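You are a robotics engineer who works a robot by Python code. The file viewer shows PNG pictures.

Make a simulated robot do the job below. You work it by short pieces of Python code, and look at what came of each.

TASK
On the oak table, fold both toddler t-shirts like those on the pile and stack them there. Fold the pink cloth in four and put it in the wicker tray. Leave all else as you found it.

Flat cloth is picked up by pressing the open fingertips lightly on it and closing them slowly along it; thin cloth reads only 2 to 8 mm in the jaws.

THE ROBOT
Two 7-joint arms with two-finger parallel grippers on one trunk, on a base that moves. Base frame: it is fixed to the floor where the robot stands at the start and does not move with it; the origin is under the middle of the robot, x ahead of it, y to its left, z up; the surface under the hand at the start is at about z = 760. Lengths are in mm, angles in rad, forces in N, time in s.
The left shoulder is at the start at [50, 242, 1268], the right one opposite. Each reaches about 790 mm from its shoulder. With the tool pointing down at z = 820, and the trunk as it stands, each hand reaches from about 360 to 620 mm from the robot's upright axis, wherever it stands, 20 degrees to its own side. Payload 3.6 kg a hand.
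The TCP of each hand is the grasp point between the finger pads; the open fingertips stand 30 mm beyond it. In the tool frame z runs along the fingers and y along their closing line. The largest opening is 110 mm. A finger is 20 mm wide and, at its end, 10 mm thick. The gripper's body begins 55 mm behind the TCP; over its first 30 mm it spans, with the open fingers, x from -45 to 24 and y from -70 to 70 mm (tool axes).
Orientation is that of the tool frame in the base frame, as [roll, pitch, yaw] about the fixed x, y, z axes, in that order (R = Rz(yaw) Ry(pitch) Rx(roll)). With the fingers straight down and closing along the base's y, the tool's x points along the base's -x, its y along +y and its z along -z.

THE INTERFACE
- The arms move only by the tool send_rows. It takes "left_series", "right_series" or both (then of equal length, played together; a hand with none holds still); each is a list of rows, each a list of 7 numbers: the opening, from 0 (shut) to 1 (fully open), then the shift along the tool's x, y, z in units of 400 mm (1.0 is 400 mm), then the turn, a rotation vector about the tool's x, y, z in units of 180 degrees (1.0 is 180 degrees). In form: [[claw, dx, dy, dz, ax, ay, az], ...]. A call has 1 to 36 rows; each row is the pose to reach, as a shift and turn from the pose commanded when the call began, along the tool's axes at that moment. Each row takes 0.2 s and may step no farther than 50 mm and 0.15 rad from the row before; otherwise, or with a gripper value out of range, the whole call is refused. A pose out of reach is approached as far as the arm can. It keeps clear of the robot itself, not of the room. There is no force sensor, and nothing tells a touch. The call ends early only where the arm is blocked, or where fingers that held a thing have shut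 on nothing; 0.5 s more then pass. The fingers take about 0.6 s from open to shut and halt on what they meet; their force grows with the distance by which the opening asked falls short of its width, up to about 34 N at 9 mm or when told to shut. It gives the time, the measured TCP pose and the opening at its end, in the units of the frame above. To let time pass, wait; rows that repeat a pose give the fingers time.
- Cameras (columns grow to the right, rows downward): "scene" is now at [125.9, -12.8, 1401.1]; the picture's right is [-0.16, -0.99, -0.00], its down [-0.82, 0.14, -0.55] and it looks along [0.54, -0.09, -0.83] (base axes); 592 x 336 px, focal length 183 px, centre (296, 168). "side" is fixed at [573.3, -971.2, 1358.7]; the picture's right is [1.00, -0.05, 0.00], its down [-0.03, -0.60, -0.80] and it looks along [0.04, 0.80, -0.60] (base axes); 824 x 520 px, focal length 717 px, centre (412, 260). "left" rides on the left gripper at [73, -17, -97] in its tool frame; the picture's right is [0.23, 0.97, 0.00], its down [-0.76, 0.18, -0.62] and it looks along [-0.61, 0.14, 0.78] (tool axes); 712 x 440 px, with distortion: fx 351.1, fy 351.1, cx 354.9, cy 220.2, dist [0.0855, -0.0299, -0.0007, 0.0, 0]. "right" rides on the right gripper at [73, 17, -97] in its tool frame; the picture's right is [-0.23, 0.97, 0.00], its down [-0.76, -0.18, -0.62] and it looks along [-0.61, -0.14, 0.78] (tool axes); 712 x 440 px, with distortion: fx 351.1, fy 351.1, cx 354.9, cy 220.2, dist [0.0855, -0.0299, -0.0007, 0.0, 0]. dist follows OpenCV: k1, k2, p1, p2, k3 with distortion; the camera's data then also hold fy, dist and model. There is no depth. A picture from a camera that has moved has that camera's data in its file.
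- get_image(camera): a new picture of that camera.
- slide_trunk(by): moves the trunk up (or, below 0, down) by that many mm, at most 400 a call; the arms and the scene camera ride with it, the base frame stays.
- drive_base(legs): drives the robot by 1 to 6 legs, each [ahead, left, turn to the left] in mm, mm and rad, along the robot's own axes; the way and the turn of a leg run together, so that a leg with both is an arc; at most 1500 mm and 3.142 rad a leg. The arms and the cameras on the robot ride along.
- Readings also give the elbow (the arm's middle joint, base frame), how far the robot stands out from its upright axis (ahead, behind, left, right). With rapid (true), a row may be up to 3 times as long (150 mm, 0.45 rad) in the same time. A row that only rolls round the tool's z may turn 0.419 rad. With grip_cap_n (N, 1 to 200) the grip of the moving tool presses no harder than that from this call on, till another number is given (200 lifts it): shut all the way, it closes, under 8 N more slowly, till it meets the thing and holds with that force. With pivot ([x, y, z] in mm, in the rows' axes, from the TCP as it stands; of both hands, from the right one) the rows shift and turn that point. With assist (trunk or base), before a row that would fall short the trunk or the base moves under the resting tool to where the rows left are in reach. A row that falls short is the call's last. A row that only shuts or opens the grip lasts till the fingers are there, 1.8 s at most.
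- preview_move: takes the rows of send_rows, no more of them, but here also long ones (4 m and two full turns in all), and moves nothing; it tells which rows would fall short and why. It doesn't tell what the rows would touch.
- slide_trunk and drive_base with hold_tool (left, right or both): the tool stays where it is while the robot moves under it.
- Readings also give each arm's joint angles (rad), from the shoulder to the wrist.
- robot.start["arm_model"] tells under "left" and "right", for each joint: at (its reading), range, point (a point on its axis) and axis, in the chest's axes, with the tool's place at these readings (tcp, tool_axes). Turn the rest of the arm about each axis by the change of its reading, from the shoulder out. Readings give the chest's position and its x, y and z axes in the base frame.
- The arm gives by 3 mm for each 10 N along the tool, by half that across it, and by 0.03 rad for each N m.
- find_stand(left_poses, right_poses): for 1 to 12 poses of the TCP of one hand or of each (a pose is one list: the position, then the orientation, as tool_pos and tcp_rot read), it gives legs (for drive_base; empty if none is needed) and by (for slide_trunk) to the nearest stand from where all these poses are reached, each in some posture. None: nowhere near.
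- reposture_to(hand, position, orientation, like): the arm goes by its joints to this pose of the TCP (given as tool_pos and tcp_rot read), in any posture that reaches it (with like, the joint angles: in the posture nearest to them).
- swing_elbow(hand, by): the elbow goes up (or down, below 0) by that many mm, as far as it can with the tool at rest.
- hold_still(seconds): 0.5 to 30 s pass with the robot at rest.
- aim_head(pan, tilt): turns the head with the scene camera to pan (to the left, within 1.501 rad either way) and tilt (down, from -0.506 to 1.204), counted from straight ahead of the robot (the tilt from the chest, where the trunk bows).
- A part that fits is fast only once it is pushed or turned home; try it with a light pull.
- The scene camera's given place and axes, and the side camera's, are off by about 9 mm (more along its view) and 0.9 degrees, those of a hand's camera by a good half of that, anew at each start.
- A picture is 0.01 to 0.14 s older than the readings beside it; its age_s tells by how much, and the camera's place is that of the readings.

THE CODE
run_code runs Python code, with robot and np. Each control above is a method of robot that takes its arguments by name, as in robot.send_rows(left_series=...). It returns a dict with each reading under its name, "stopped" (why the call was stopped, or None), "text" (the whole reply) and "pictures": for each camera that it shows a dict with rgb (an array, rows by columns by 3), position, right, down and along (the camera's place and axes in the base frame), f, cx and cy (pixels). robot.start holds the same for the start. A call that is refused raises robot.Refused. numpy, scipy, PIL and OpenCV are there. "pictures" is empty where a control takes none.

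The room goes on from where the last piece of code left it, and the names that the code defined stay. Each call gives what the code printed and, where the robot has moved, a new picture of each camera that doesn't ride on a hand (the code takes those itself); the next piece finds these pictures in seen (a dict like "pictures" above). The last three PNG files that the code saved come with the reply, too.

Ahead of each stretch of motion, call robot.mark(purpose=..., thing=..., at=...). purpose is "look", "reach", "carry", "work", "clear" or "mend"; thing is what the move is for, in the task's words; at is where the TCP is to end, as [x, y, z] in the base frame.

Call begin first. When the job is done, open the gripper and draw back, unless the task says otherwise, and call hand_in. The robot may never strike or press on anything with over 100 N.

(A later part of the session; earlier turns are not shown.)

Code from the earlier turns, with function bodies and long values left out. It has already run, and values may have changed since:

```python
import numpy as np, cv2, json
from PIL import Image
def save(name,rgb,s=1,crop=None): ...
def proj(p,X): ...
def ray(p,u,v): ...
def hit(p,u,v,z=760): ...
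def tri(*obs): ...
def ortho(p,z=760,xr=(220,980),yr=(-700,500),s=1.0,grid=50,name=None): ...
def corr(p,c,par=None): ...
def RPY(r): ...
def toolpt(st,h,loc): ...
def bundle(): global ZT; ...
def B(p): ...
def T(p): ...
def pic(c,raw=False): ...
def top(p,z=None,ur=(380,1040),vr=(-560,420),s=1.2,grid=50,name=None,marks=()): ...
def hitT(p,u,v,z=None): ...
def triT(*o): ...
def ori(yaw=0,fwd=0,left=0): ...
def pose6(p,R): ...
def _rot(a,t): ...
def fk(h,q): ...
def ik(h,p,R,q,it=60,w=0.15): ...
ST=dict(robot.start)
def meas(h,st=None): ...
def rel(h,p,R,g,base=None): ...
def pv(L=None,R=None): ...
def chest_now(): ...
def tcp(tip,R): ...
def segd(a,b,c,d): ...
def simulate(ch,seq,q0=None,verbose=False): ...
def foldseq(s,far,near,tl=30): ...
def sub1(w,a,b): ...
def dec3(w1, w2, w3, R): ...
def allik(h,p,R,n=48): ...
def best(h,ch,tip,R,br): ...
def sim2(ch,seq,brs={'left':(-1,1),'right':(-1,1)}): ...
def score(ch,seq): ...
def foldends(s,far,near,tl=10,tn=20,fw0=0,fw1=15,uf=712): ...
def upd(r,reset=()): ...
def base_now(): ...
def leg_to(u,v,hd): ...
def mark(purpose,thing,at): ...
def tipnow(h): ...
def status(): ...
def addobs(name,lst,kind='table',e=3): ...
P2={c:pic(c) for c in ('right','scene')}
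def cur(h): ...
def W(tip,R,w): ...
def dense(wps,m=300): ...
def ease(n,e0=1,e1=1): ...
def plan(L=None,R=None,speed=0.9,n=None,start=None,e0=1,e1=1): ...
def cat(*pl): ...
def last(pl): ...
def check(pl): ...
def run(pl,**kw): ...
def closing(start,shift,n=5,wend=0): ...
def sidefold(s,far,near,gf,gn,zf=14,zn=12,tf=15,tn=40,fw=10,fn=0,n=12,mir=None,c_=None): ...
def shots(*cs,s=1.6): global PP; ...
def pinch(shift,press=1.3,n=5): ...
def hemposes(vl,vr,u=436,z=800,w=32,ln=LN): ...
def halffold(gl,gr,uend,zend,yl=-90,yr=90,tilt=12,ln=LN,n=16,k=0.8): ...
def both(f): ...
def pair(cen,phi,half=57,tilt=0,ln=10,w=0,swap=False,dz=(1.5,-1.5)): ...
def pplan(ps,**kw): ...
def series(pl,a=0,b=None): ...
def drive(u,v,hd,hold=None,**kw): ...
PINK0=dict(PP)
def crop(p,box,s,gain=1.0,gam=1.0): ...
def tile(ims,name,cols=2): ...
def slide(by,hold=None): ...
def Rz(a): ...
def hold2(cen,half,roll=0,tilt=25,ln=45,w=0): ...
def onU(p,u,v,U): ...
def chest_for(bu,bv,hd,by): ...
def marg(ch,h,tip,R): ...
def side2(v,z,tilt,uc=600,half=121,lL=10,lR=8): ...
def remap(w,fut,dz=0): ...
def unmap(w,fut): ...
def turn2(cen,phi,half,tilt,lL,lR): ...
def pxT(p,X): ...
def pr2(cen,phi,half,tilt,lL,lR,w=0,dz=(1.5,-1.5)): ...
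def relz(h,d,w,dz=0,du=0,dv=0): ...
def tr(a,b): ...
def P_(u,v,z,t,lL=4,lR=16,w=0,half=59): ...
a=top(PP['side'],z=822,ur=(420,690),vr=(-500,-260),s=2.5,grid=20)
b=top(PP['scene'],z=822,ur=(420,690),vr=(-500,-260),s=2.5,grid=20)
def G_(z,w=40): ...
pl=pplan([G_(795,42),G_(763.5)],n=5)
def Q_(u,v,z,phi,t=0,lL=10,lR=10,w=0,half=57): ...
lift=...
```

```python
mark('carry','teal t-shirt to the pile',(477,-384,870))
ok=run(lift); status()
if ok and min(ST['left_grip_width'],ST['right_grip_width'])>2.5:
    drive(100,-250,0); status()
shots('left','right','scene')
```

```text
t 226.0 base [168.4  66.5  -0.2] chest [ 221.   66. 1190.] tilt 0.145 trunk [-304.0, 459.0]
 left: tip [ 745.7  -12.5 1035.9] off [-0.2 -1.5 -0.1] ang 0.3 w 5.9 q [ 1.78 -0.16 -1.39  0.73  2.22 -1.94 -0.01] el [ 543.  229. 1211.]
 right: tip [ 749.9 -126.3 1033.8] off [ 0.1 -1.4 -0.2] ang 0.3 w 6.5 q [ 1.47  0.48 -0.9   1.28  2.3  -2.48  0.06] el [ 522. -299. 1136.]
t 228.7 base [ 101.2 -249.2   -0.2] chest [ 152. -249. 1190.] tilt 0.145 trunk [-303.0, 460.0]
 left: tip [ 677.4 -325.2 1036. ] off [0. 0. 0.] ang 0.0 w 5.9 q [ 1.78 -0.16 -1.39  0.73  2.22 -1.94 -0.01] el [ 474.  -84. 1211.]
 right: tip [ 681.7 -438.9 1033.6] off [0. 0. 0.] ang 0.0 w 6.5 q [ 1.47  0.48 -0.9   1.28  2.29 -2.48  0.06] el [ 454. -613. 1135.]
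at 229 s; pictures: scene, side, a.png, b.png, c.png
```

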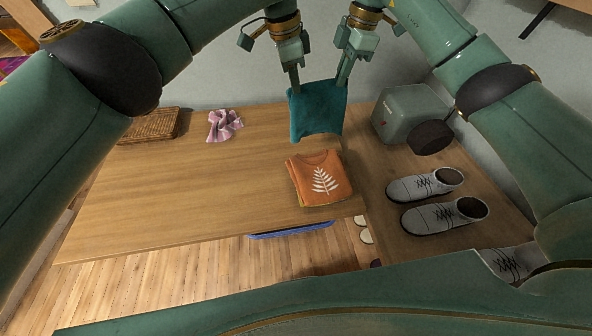

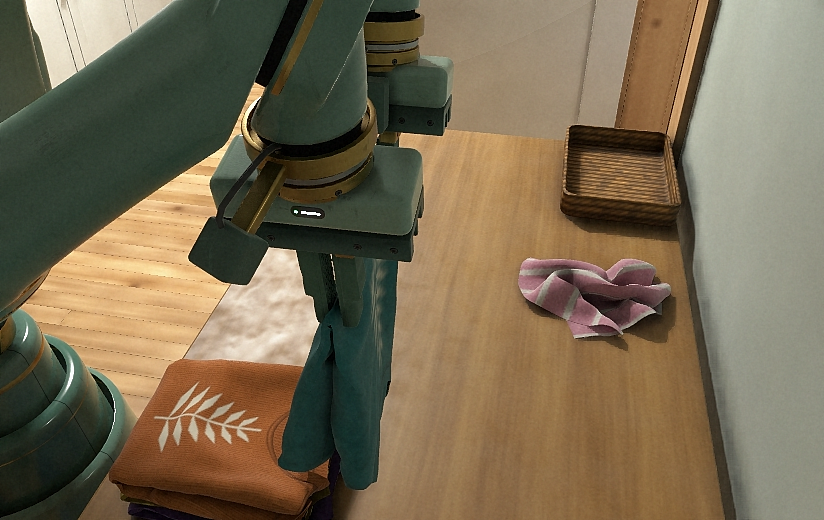

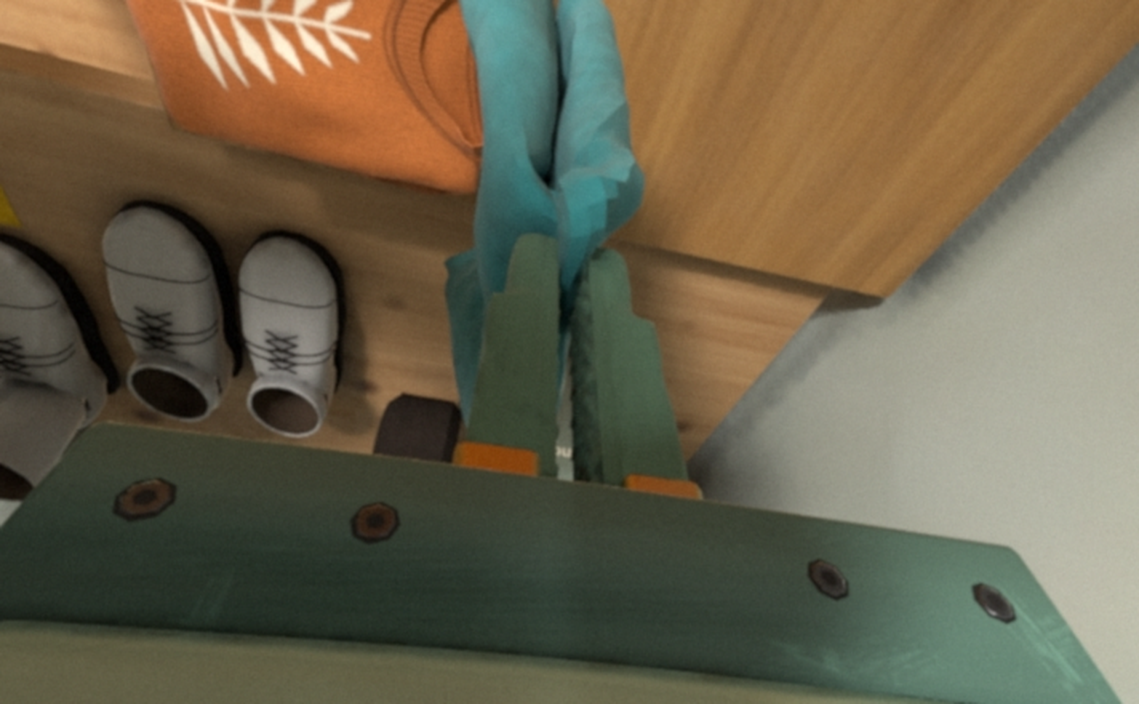

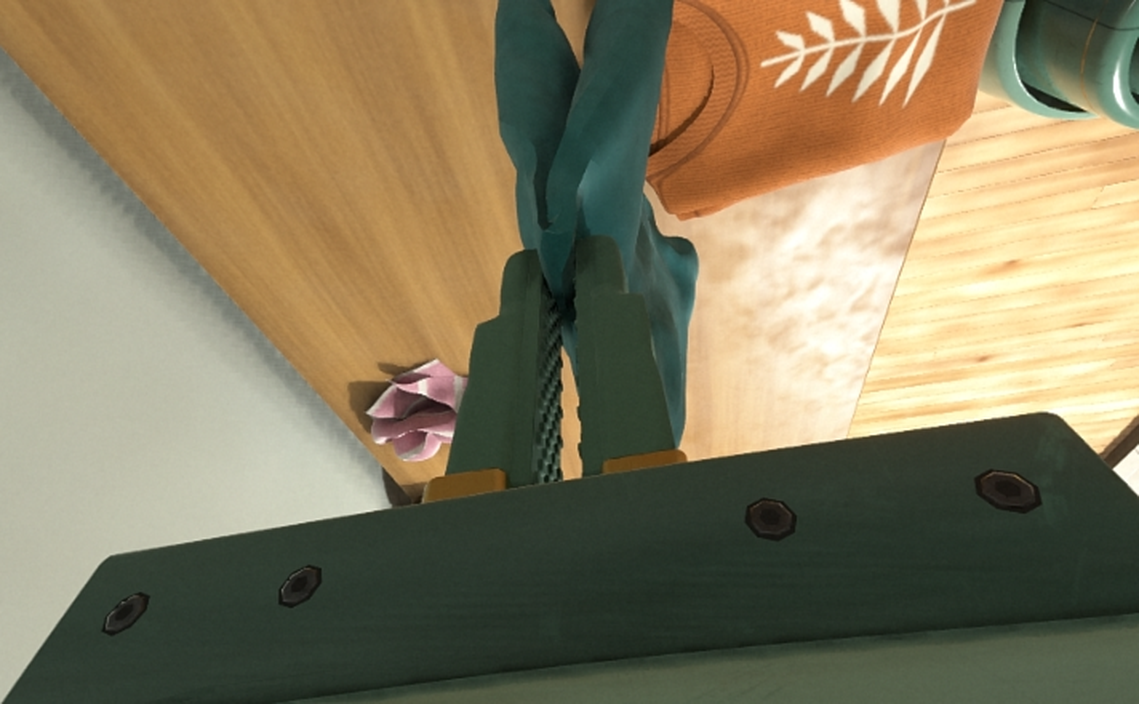

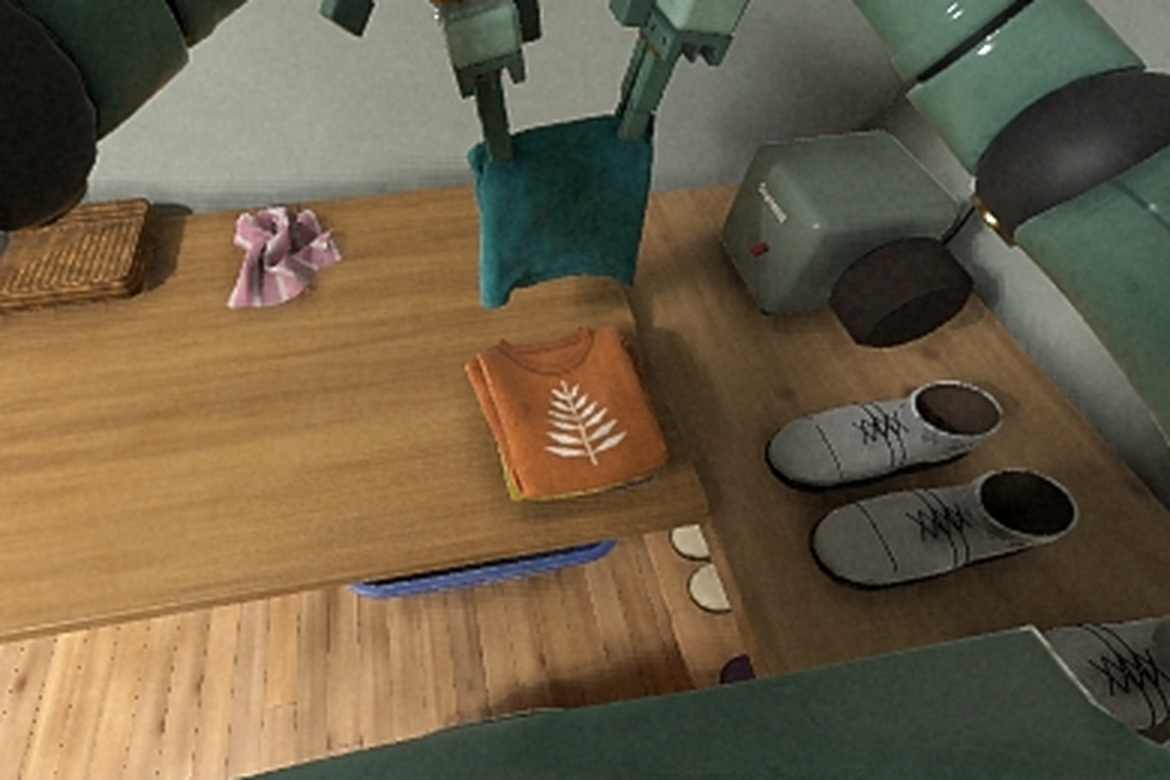

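```python
S_,C_=PP['side'],PP['scene']
def onV(p,x,y,v):
    a=hitT(p,x,y,800);b=hitT(p,x,y,900); t=(v-a[1])/(b[1]-a[1]); return (a+t*(b-a)).round(0)
print([onV(S_,x,y,-458) for x,y in((279,462),(295,472),(330,460),(345,485),(362,490),(378,480))])
sc=lambda x,y:(130+x/3,40+y/3)
print('hem R corner',triT((S_,290,471),(C_,*sc(632,286))))
print([onU(C_,*sc(x,y),655) for x,y in((483,305),(503,305),(515,288),(580,275),(632,286))])
print('fern tip',triT((PP['left'],369/1.6,37/1.6),(PP['right'],762/1.6,64/1.6)), triT((PP['left'],369/1.6,37/1.6),(S_,261,430)))
print('neck R',triT((PP['left'],480/1.6,148/1.6),(S_,329,484)),'sh L',triT((PP['right'],683/1.6,220/1.6),(C_,*sc(475,352))))
a=top(C_,z=815,ur=(400,720),vr=(-520,-240),s=3,grid=20,name='a.png')
Image.fromarray(crop(S_,(240,240,440,520),4,gain=1.6)).save('b.png')
```

```text
[array([ 625., -458.,  880.]), array([ 638., -458.,  871.]), array([ 669., -458.,  895.]), array([ 680., -458.,  865.]), array([ 694., -458.,  863.]), array([ 707., -458.,  880.])]
hem R corner (array([ 637.6, -468.2,  884.5]), array([0.9, 0.9]))
[array([ 655., -308.,  864.]), array([ 655., -331.,  860.]), array([ 655., -344.,  885.]), array([ 655., -415.,  892.]), array([ 655., -478.,  864.])]
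fern tip (array([ 572.1, -377.8,  819.7]), array([1.7, 1.7])) (array([ 569.7, -380.2,  814.4]), array([0.7, 0.7]))
neck R (array([ 643.8, -425.3,  813.4]), array([8.1, 8.1])) sh L (array([ 620.8, -291.9,  828.3]), array([1.5, 1.5]))
at 229 s; pictures: a.png, b.png
```

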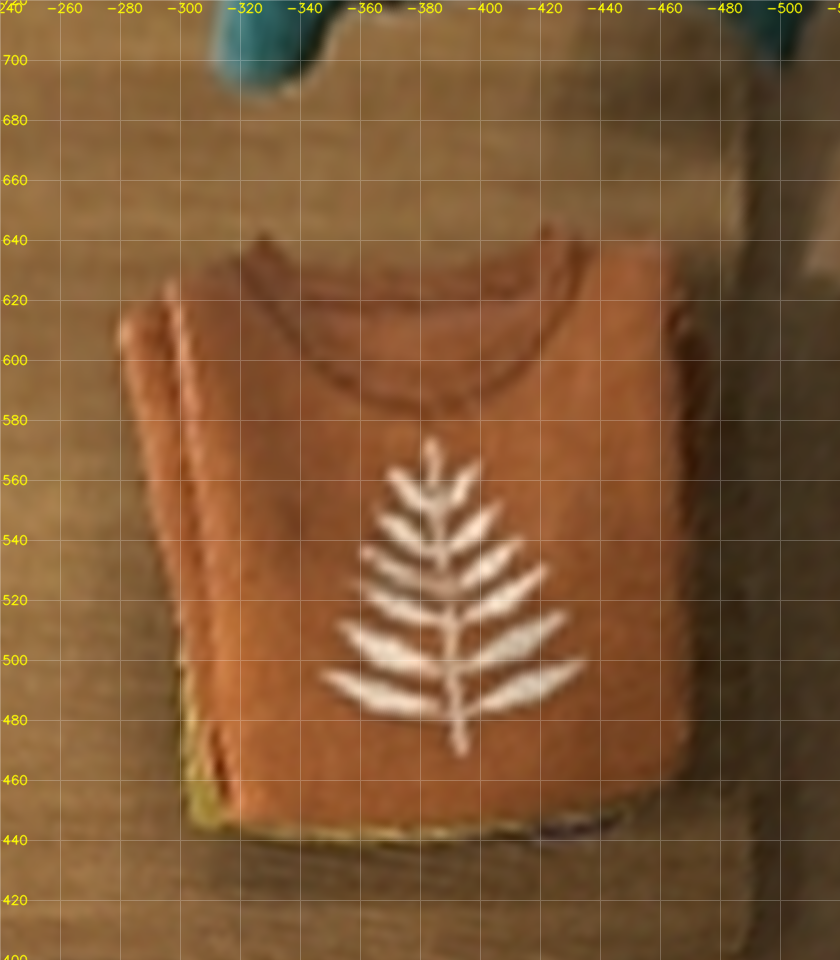

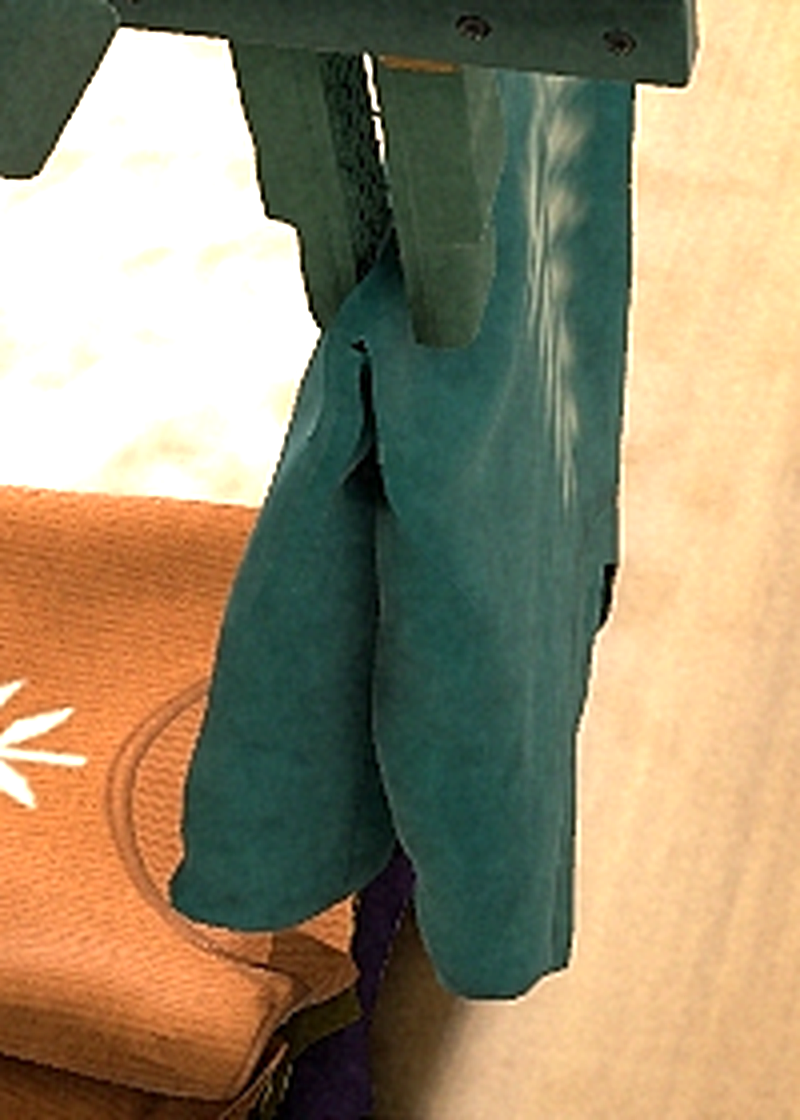

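```python
lay=pplan([Q_(688,-379,1012,2),Q_(660,-379,991,2,1),Q_(620,-380,966,2,3),Q_(560,-381,924,2,6),Q_(505,-383,877,2,9),Q_(477,-384,845,2,10)],speed=0.55)
rel_=pplan([Q_(468,-384,848,2,10,w=26),Q_(449,-384,851,2,10,w=28),Q_(440,-384,862,2,8,w=28),Q_(470,-380,912,2,4,w=30)],start=last(lay))
if check(cat(lay,rel_)):
    run(lay); status(); shots('left','right','scene')
```

```text
[17 rows] every row is in reach
t 232.2 base [ 101.2 -249.2   -0.2] chest [ 151. -249. 1190.] tilt 0.145 trunk [-303.0, 460.0]
 left: tip [ 474.  -327.8  846.7] off [-1.  -0.7  0.7] ang 0.1 w 5.9 q [ 1.46  0.09 -1.75  1.85  1.52 -1.59  0.77] el [ 473.   -7. 1104.]
 right: tip [ 477.9 -440.6  844.5] off [-1.   0.2  0.5] ang 0.5 w 6.5 q [ 0.54  0.83 -0.7   2.3   1.55 -2.    0.08] el [ 277. -709.  989.]
at 232 s; pictures: scene, side, a.png, b.png, c.png
```

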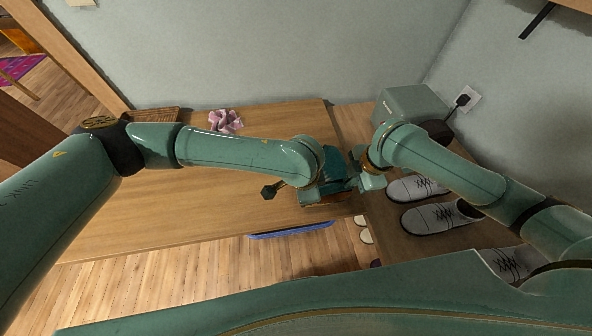

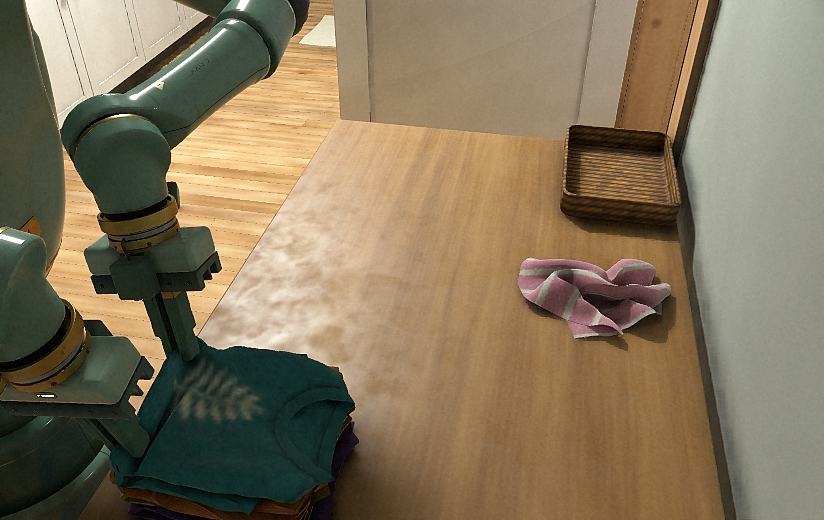

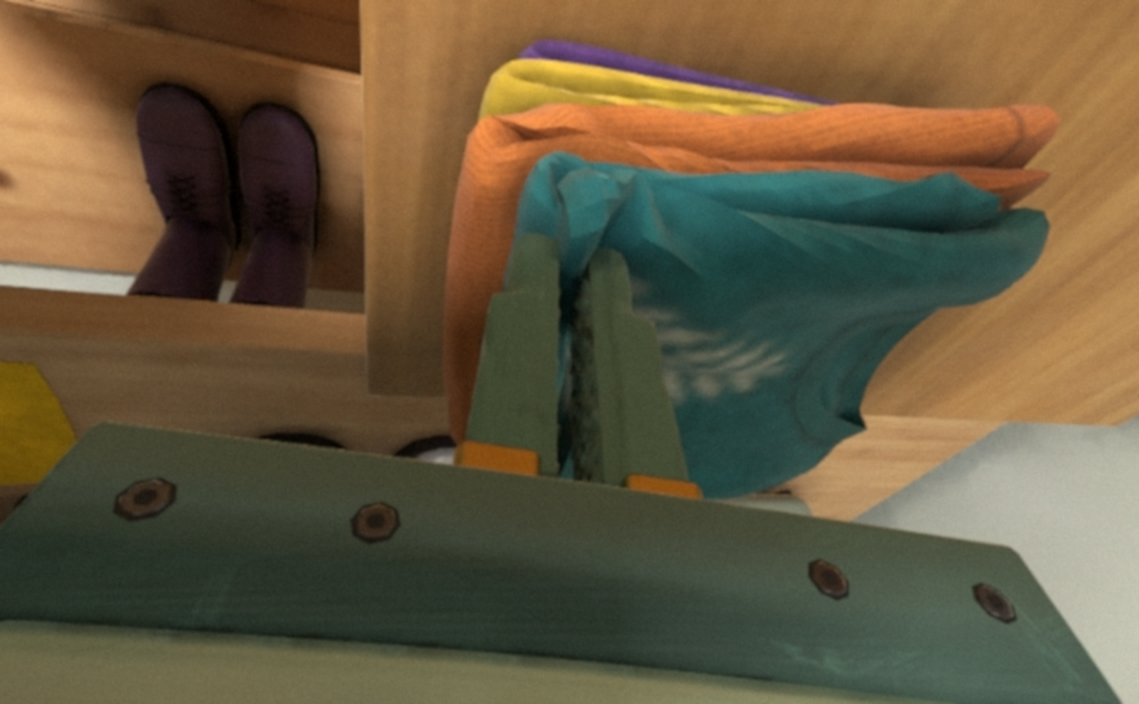

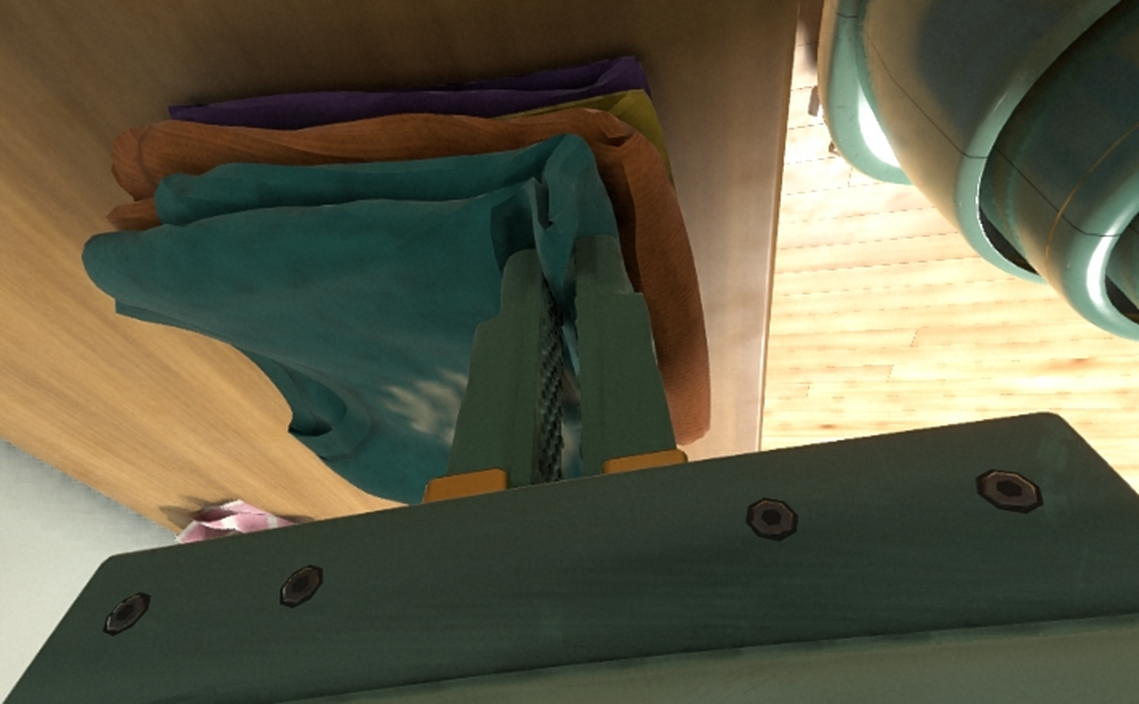

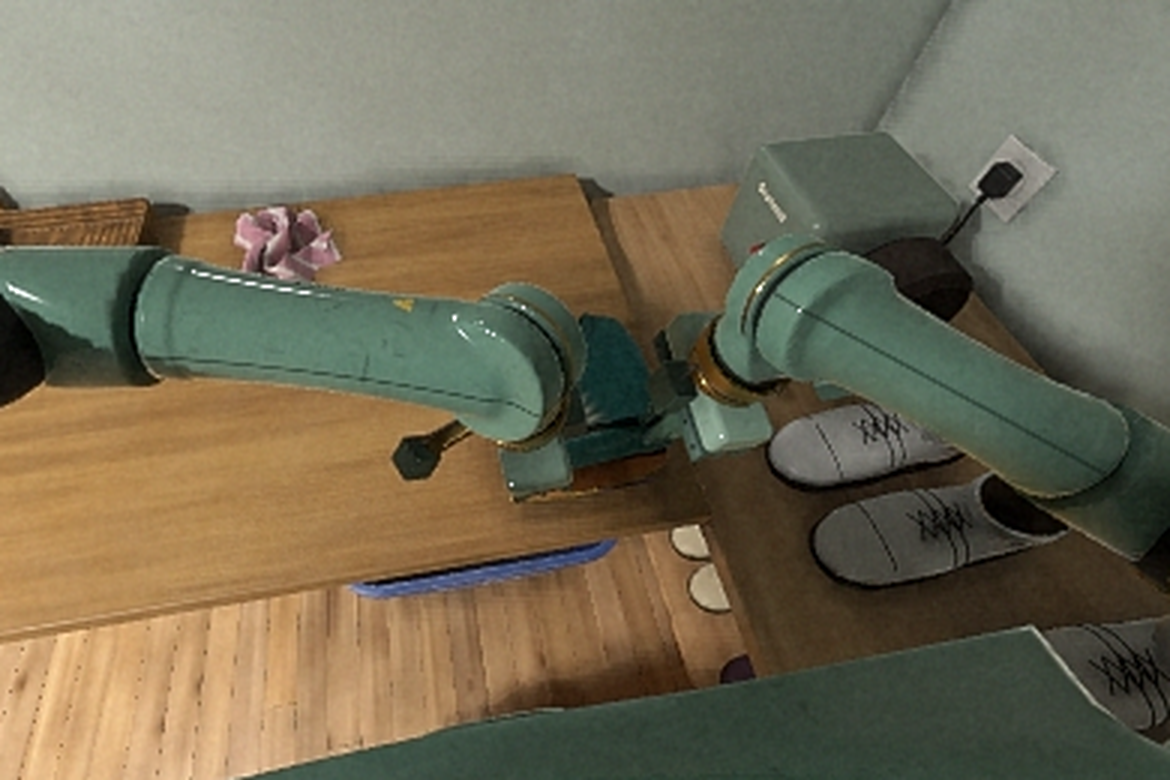

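```python
PS=PP['side']
Image.fromarray(crop(PS,(505,245,685,350),8,gain=1.3)).save('a.png')
def pinkbox(p,m=15):
    pts=np.array([B((u,v,z)) for u in(785,1000) for v in(-135,55) for z in(757,805)]); uv=proj(p,pts)
    H,Wd=p['rgb'].shape[:2]
    return (int(max(0,np.nanmin(uv[:,0])-m)),int(max(0,np.nanmin(uv[:,1])-m)),int(min(Wd,np.nanmax(uv[:,0])+m)),int(min(H,np.nanmax(uv[:,1])+m)))
ims=[]
for nm,p in (('P0 left',PINK0['left']),('P0 right',PINK0['right']),('P2 right',P2['right']),('P0 scene',PINK0['scene'])):
    b=pinkbox(p); s=760/max(b[2]-b[0],b[3]-b[1]); print(nm,b,round(s,2),T(p['position']).round(0)); ims.append(crop(p,b,s,gain=1.2))
tile(ims,'b.png')
```

```text
P0 left (433, 0, 712, 226) 2.72 [ 622.  114. 1120.]
P0 right (0, 0, 276, 226) 2.75 [ 624. -192. 1118.]
P2 right (334, 71, 576, 306) 3.14 [ 627.  -94. 1113.]
P0 scene (244, 74, 334, 159) 8.44 [ 346.   18. 1250.]
at 232 s; pictures: a.png, b.png
```

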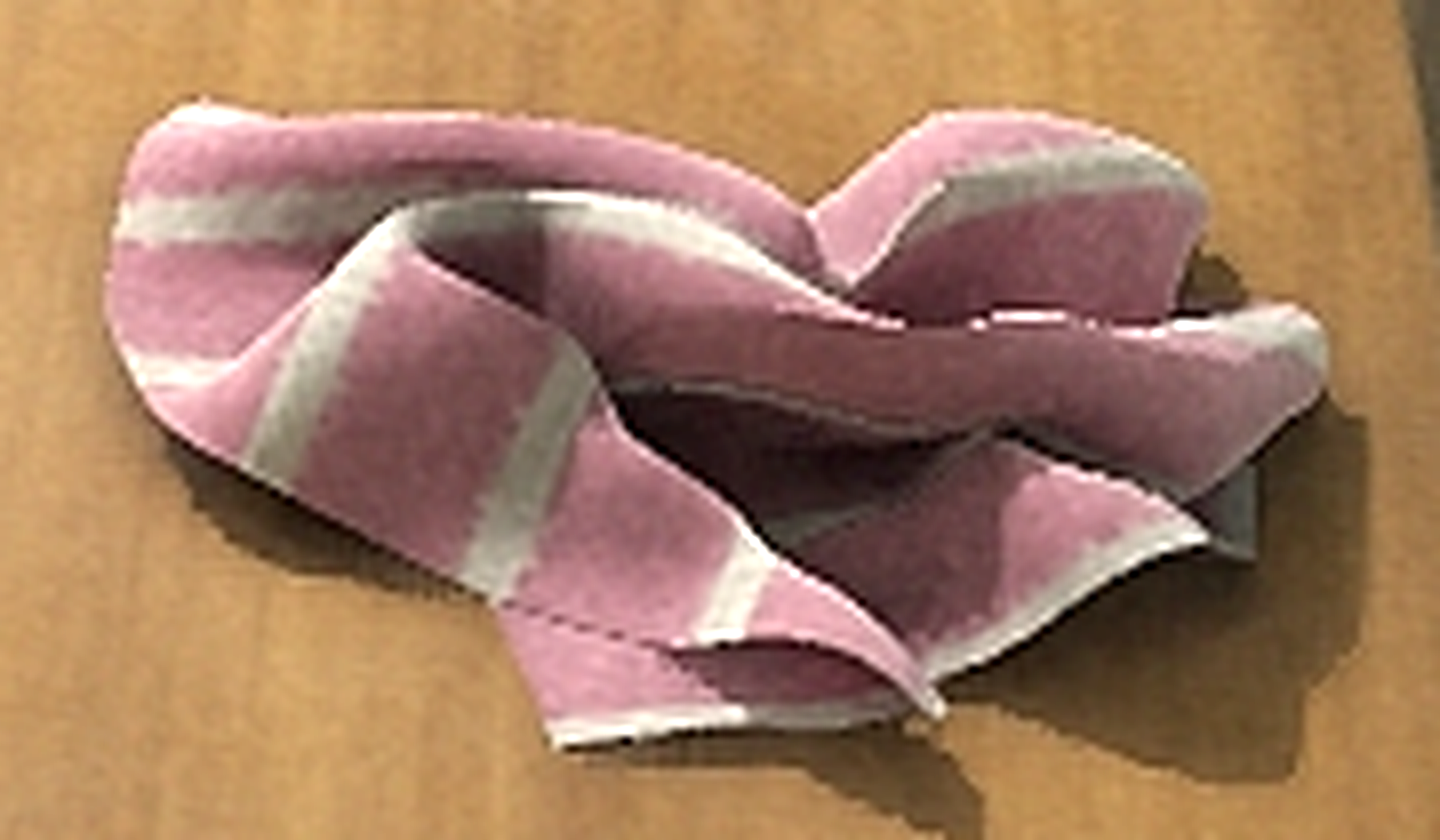

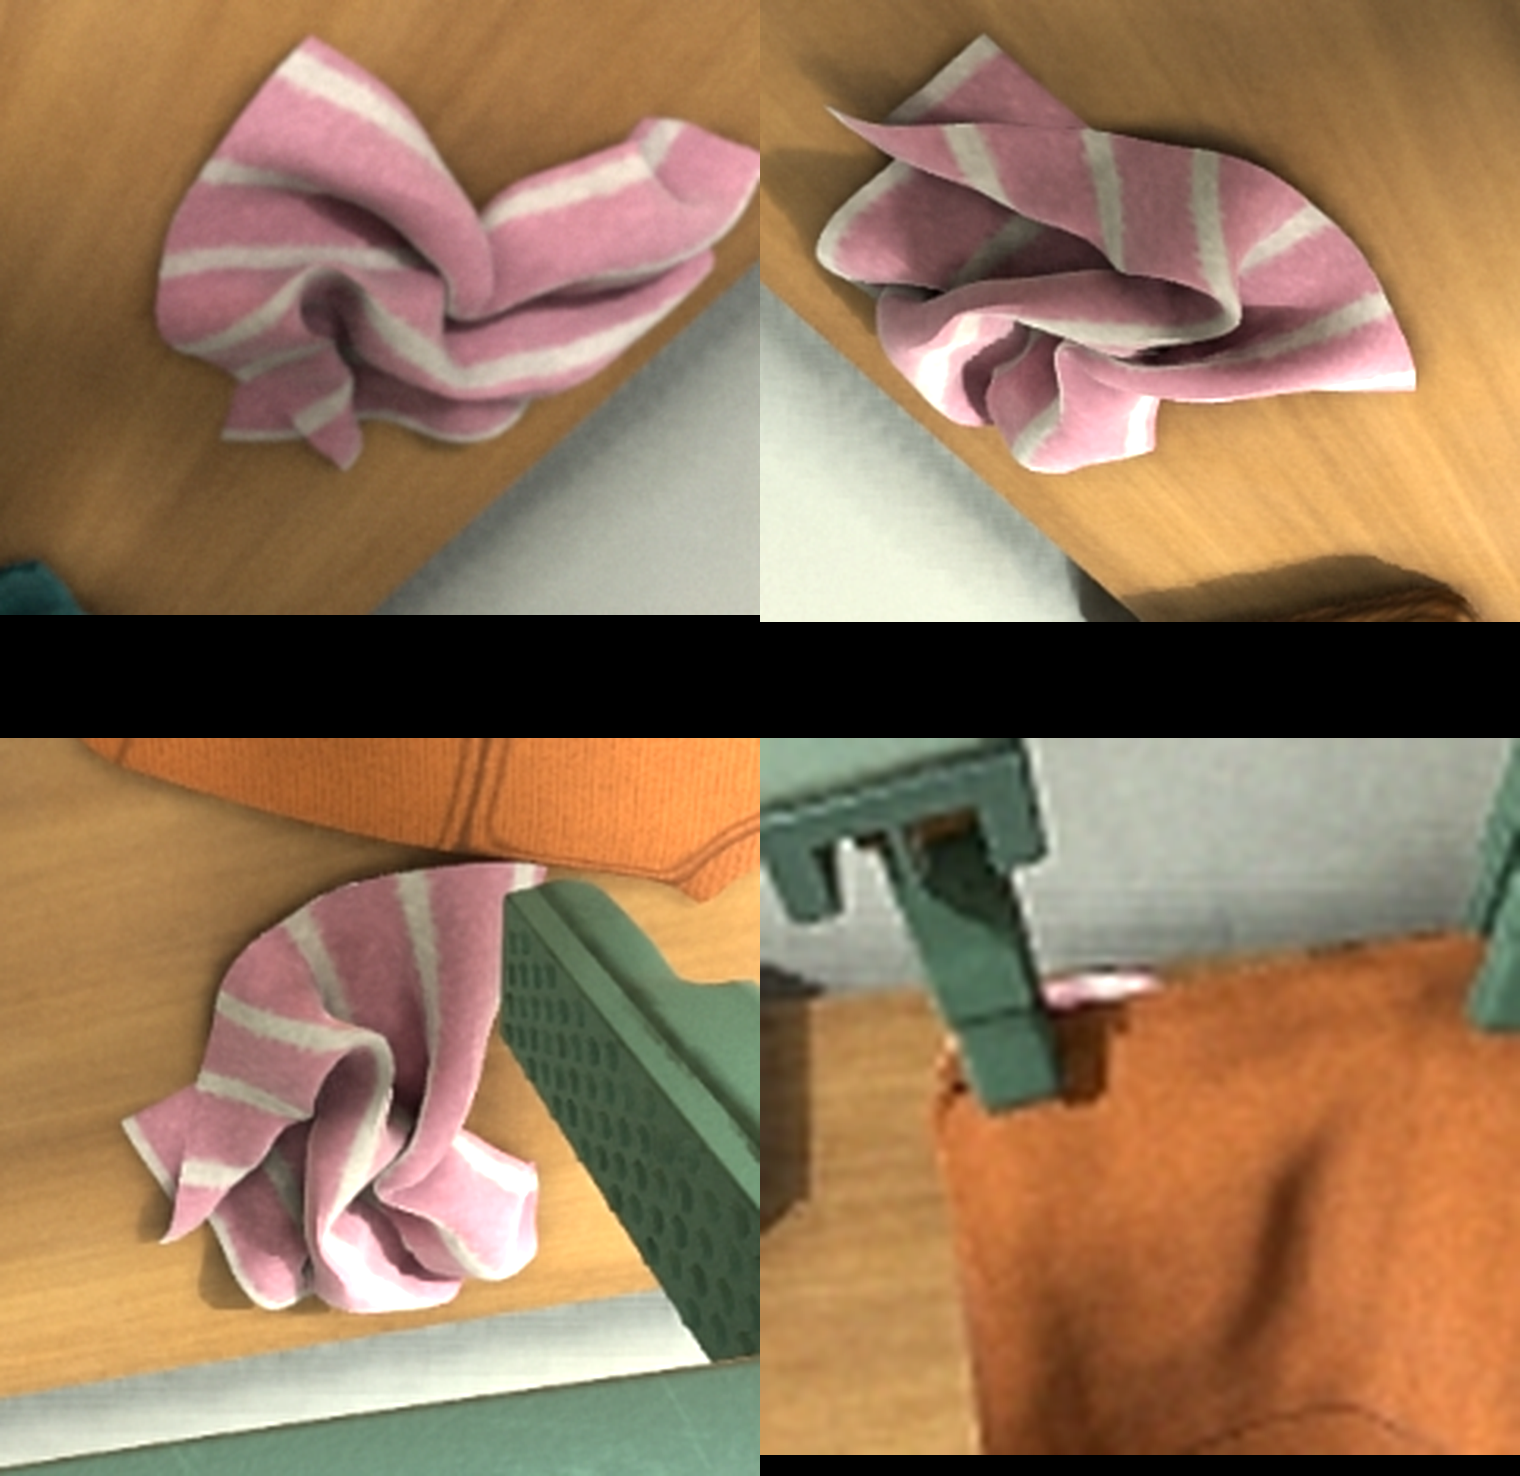

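```python
p0l,p0r,p2r=PINK0['left'],PINK0['right'],P2['right']
l=lambda x,y:(p0l,433+x/2.72,y/2.72); r=lambda x,y:(p0r,(x-760)/2.75,y/2.75); q=lambda x,y:(p2r,334+x/3.14,71+(y-738)/3.14); s=lambda x,y:(PS,505+x/8,245+y/8)
print('A',triT(l(309,35),r(1415,388),q(548,866)))
print('C',triT(l(221,439),r(984,34),q(121,1121),s(553,748)))
print('B',triT(l(345,470),r(828,106),q(161,1243),s(943,715)))
print('E',triT(r(1154,452),q(535,1165)), triT(l(640,120),r(1154,452)))
print('D',hitT(*s(1255,558)))
print('edge pts',[triT(l(*a),r(*b))[0] for a,b in (((290,58),(1413,377)),((203,173),(1385,305)),((160,268),(1318,215)),((190,350),(1207,152)),((240,378),(1097,130)),((300,425),(958,126)))])
old=np.array
print('belly',[onV(PP['side'],x,y,-249) for x,y in((64,160),(62,220),(48,272),(30,300))])
for by in (-80,-150,-200,-250):
    ch=chest_for(178,10,0,by); print(by,ch[0].round(0))
    for f in (10,20,30,40):
        print('   lean',f,'A',marg(ch,'left',np.array((808,8,762.)),ori(0,f,0)),'C',marg(ch,'right',np.array((874,-113,762.)),ori(22,f,0)),'tray',[marg(ch,'left',np.array((922,v,z)),ori(0,f,0)) for v,z in((175,780.),(335,780.),(175,1000.),(335,1000.))])
```

```text
A (array([802.9,  29.1, 759.7]), array([1. , 1.7, 2.2]))
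C (array([ 868.3, -125.8,  758.7]), array([0.1, 3. , 1.9, 1.9]))
B (array([ 923.2, -120.8,  770.7]), array([0.7, 2.8, 1.8, 1.1]))
E (array([907.4,  18.8, 785. ]), array([1.1, 1.1])) (array([922.8,  30.8, 765.4]), array([2.1, 2.1]))
D [974.46219501 -62.63581334 759.42941659]
edge pts [array([799.3,  23.5, 763.3]), array([789.9, -13.8, 770.1]), array([795.5, -50.9, 767.9]), array([821.1, -79.2, 770.4]), array([854.2, -91.2, 763.2]), array([ 889.8, -103.9,  769.8])]
belly [array([ 339., -249., 1011.]), array([ 312., -249.,  936.]), array([ 270., -249.,  859.]), array([ 229., -249.,  811.])]
-80 [ 234.   10. 1189.]
   lean 10 A -0.7 C -1.2 tray [-2.3, -2.3, -1.4, -1.4]
   lean 20 A 0.5 C -0.1 tray [-1.2, -1.2, -0.1, -0.2]
   lean 30 A 1.2 C 0.7 tray [-0.7, -0.7, 1.0, 1.0]
   lean 40 A 1.5 C 1.3 tray [0.4, 0.3, 2.1, 2.0]
-150 [ 256.   10. 1119.]
   lean 10 A 0.9 C 0.2 tray [-1.0, -1.0, -0.9, -0.9]
   lean 20 A 1.6 C 1.3 tray [0.1, 0.1, 0.4, 0.3]
   lean 30 A 1.7 C 2.2 tray [1.1, 1.1, 1.6, 1.5]
   lean 40 A 1.8 C 2.7 tray [1.9, 1.9, 2.7, 2.7]
-200 [ 271.   10. 1069.]
   lean 10 A 1.5 C 1.0 tray [-0.3, -0.7, -0.8, -0.8]
   lean 20 A 1.8 C 2.1 tray [0.9, 0.9, 0.5, 0.5]
   lean 30 A 1.9 C 2.7 tray [2.0, 1.9, 1.8, 1.7]
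   lean 40 A 2.0 C 2.9 tray [2.8, 2.8, 2.9, 2.9]
-250 [ 286.   10. 1019.]
   lean 10 A 1.7 C 1.7 tray [0.4, 0.3, -0.8, -0.8]
   lean 20 A 1.9 C 2.7 tray [1.6, 1.5, 0.5, 0.5]
   lean 30 A 2.0 C 2.9 tray [2.7, 2.7, 1.8, 1.7]
   lean 40 A 2.1 C 3.0 tray [3.1, 3.6, 2.9, 2.9]
at 232 s; pictures: none, as the robot has not moved
```

```python
def oL(phi,ln,t=0): return Rz(phi)@ori(-90,t,-ln)      # closing along u, leaning inward
def oR(phi,ln,t=0): return Rz(phi)@ori(90,t,ln)
RA=oL(-17,15); RC=Rz(22)@ori(180,13,0)
ch=chest_for(175,10,0,-190)
print(marg(ch,'left',np.array((812,13,762.)),RA),marg(ch,'right',np.array((880,-114,760.)),RC))
dl=np.array([175-101.2,10+249.2,-110])
hL=np.array((785,25,850.))-dl; hR=np.array((850,-128,850.))-dl
w=[Q_(468,-384,848,2,10,w=26),Q_(449,-384,851,2,10,w=28),Q_(440,-384,862,2,8,w=28),Q_(470,-380,912,2,4,w=28),
   {'left':W((590,-280,955),oL(-8,13),26),'right':W((620,-415,958),ori(145,6,6),24)},
   {'left':W(hL,RA,24),'right':W(hR,RC,22)}]
p1=pplan(w[:3],n=4,e1=0); p2=pplan(w[3:],start=last(p1),e0=0)
pl=cat(p1,p2)
if check(pl):
    mark('clear','teal t-shirt on the pile',(470,-380,940))
    ok=run(pl); status()
    shots('scene'); PT=dict(PP)
    if ok:
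        mark('reach','pink cloth corners',(812,13,790))
        drive(175,10,0); slide(-110); status(); shots('left','right'); save('c.png',PT['scene']['rgb'],3,(130,40,520,300))
```

```text
0.4 0.9
[21 rows] every row is in reach
t 238.7 base [ 101.2 -249.2   -0.2] chest [ 151. -249. 1190.] tilt 0.145 trunk [-303.0, 460.0]
 left: tip [ 711.3 -234.6  960.4] off [ 0.3 -0.4  0.4] ang 0.4 w 25.3 q [ 1.6   0.02 -1.31  0.69  2.15 -1.9  -0.61] el [ 482.  -29. 1159.]
 right: tip [ 775.7 -387.8  960.6] off [-0.5 -0.7  0.6] ang 0.2 w 21.9 q [ 1.35  0.12 -0.66  0.91  1.4  -2.09 -2.37] el [ 470. -511. 1098.]
t 242.6 base [172.6  12.9   0.4] chest [ 264.   13. 1080.] tilt 0.259 trunk [-193.0, 570.0]
 left: tip [782.7  31.8 851.4] off [0. 0. 0.] ang 0.0 w 25.3 q [ 1.56  0.14 -1.09  1.09  2.04 -2.08 -0.3 ] el [ 587.  274. 1006.]
 right: tip [ 848.1 -121.4  851.4] off [0. 0. 0.] ang 0.0 w 21.9 q [ 1.4   0.26 -0.76  1.23  1.6  -2.21 -2.12] el [ 573. -286.  965.]
at 243 s; pictures: scene, side, a.png, b.png, c.png
```

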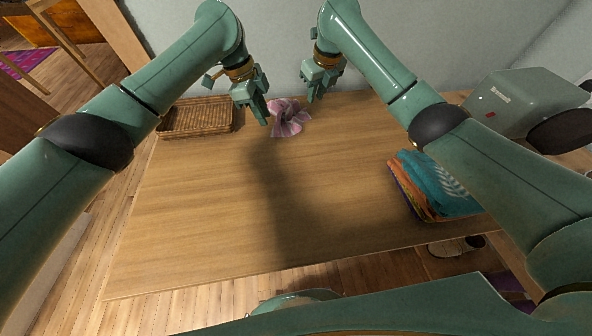

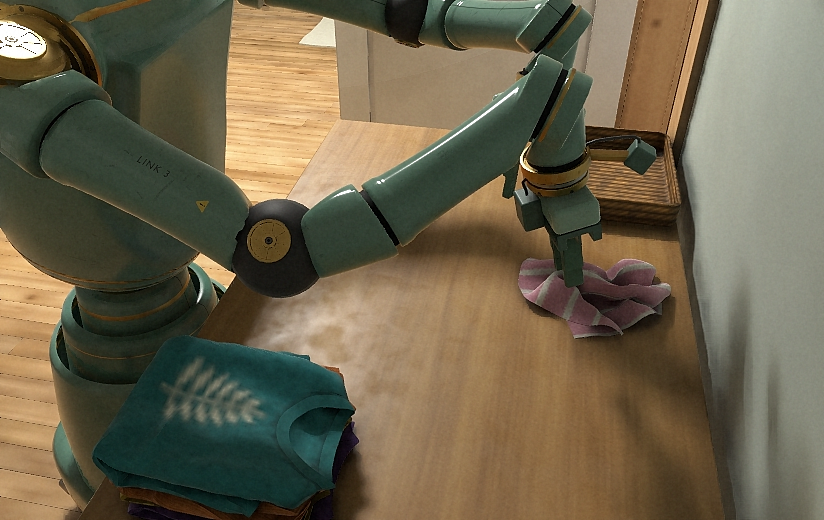

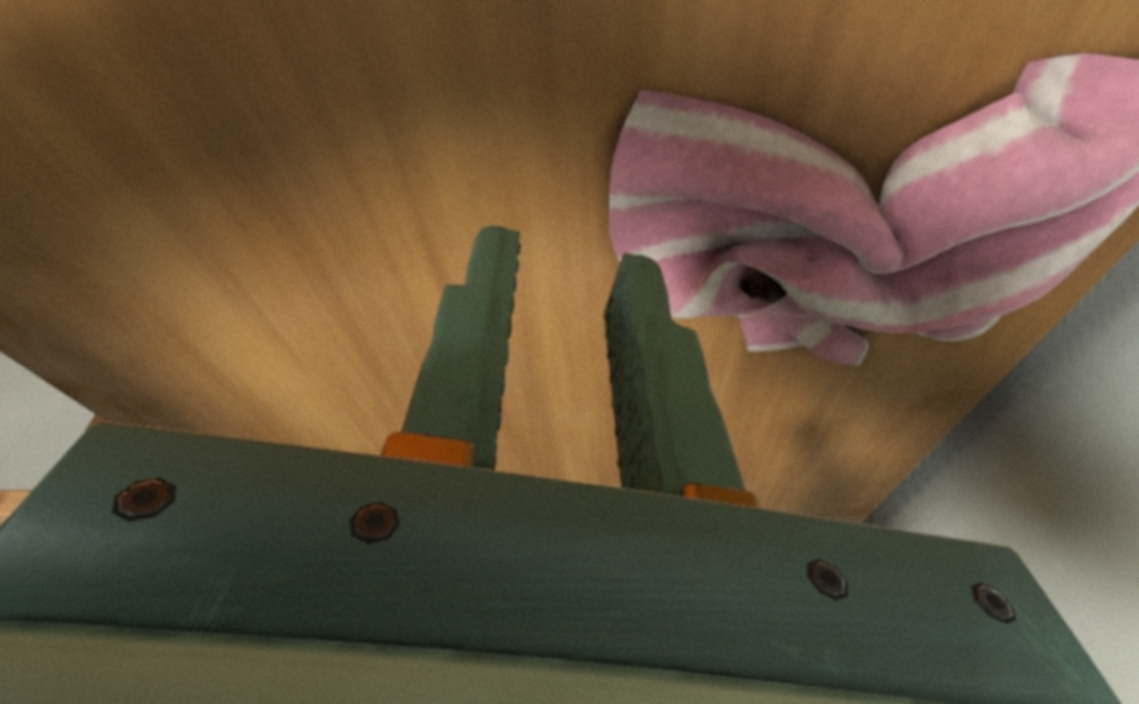

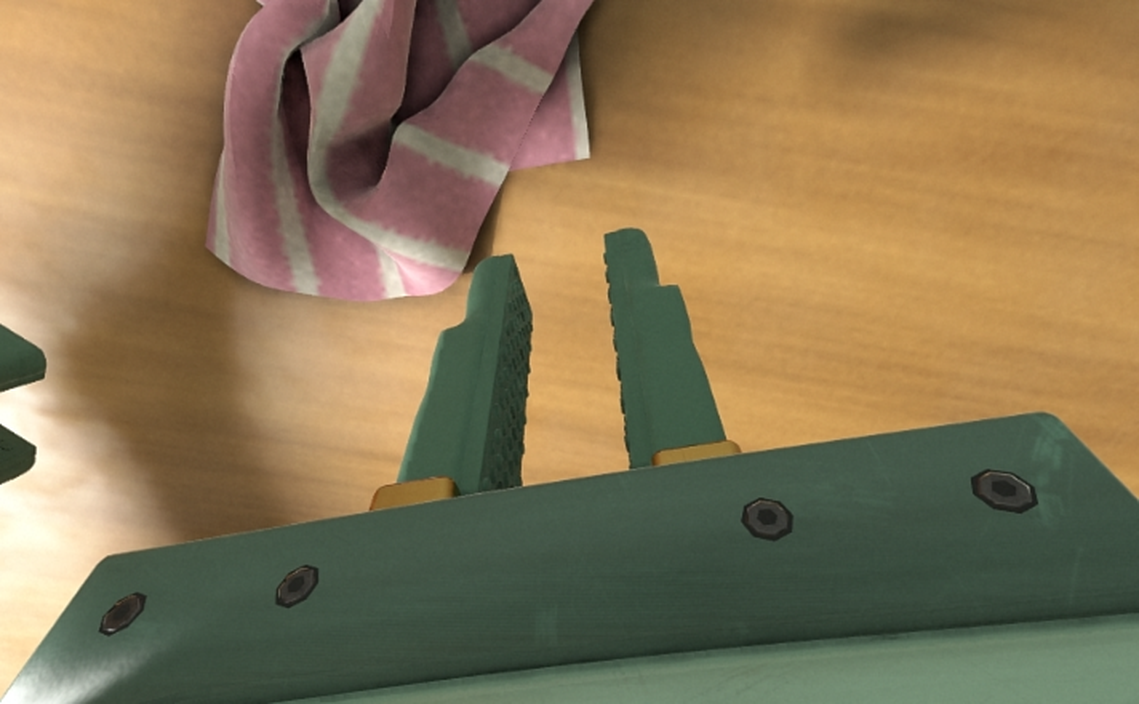

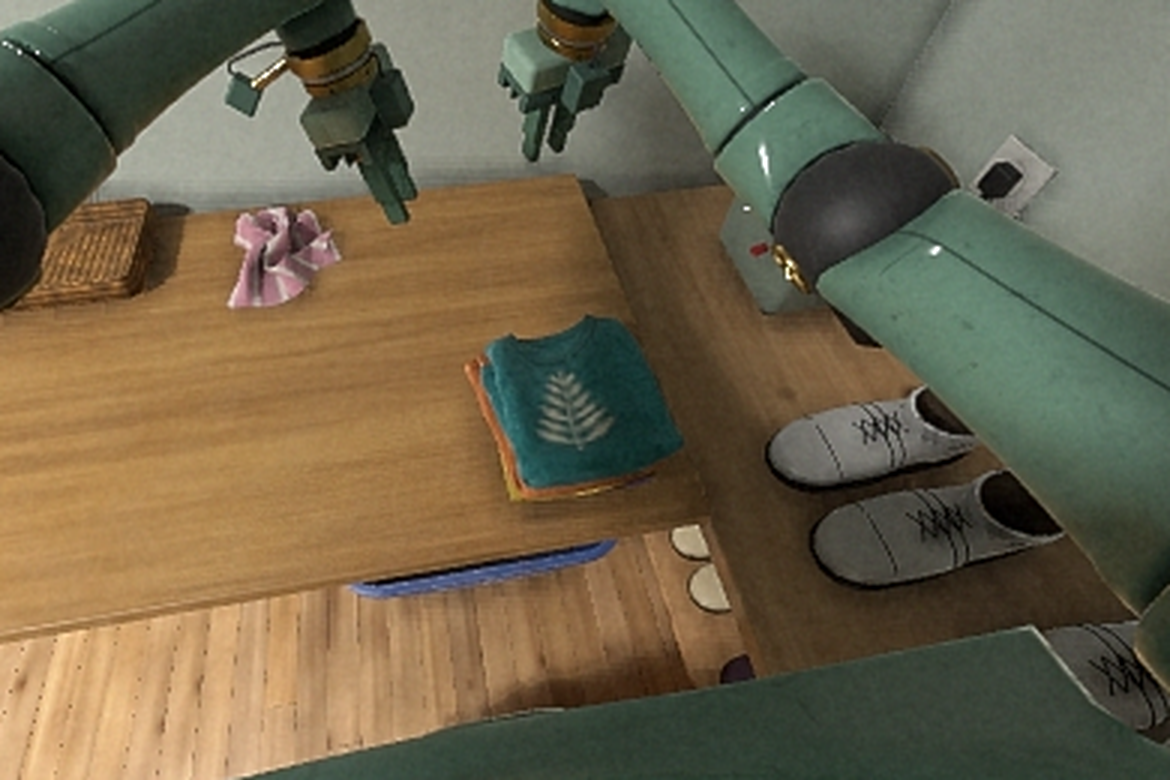

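```python
L_,R_=PP['left'],PP['right']
print('A',hitT(L_,640/1.6,90/1.6,760), tr((640,90),(206,243)))
print('C',hitT(R_,590/1.6,157/1.6,759), tr((748,351),(590,157)))
top(L_,ur=(760,900),vr=(-60,70),s=6,grid=10,name='a.png',z=761)
top(R_,ur=(810,940),vr=(-170,-40),s=6,grid=10,name='b.png',z=759.5);
```

```text
A [802.97885106  30.22131596 760.        ] (array([802.2,  30.8, 761.6]), array([0.8, 0.8]))
C [ 863.99091443 -122.19698374  759.        ] (array([ 865.9, -121.6,  761.6]), array([1.7, 1.7]))
at 243 s; pictures: a.png, b.png
```

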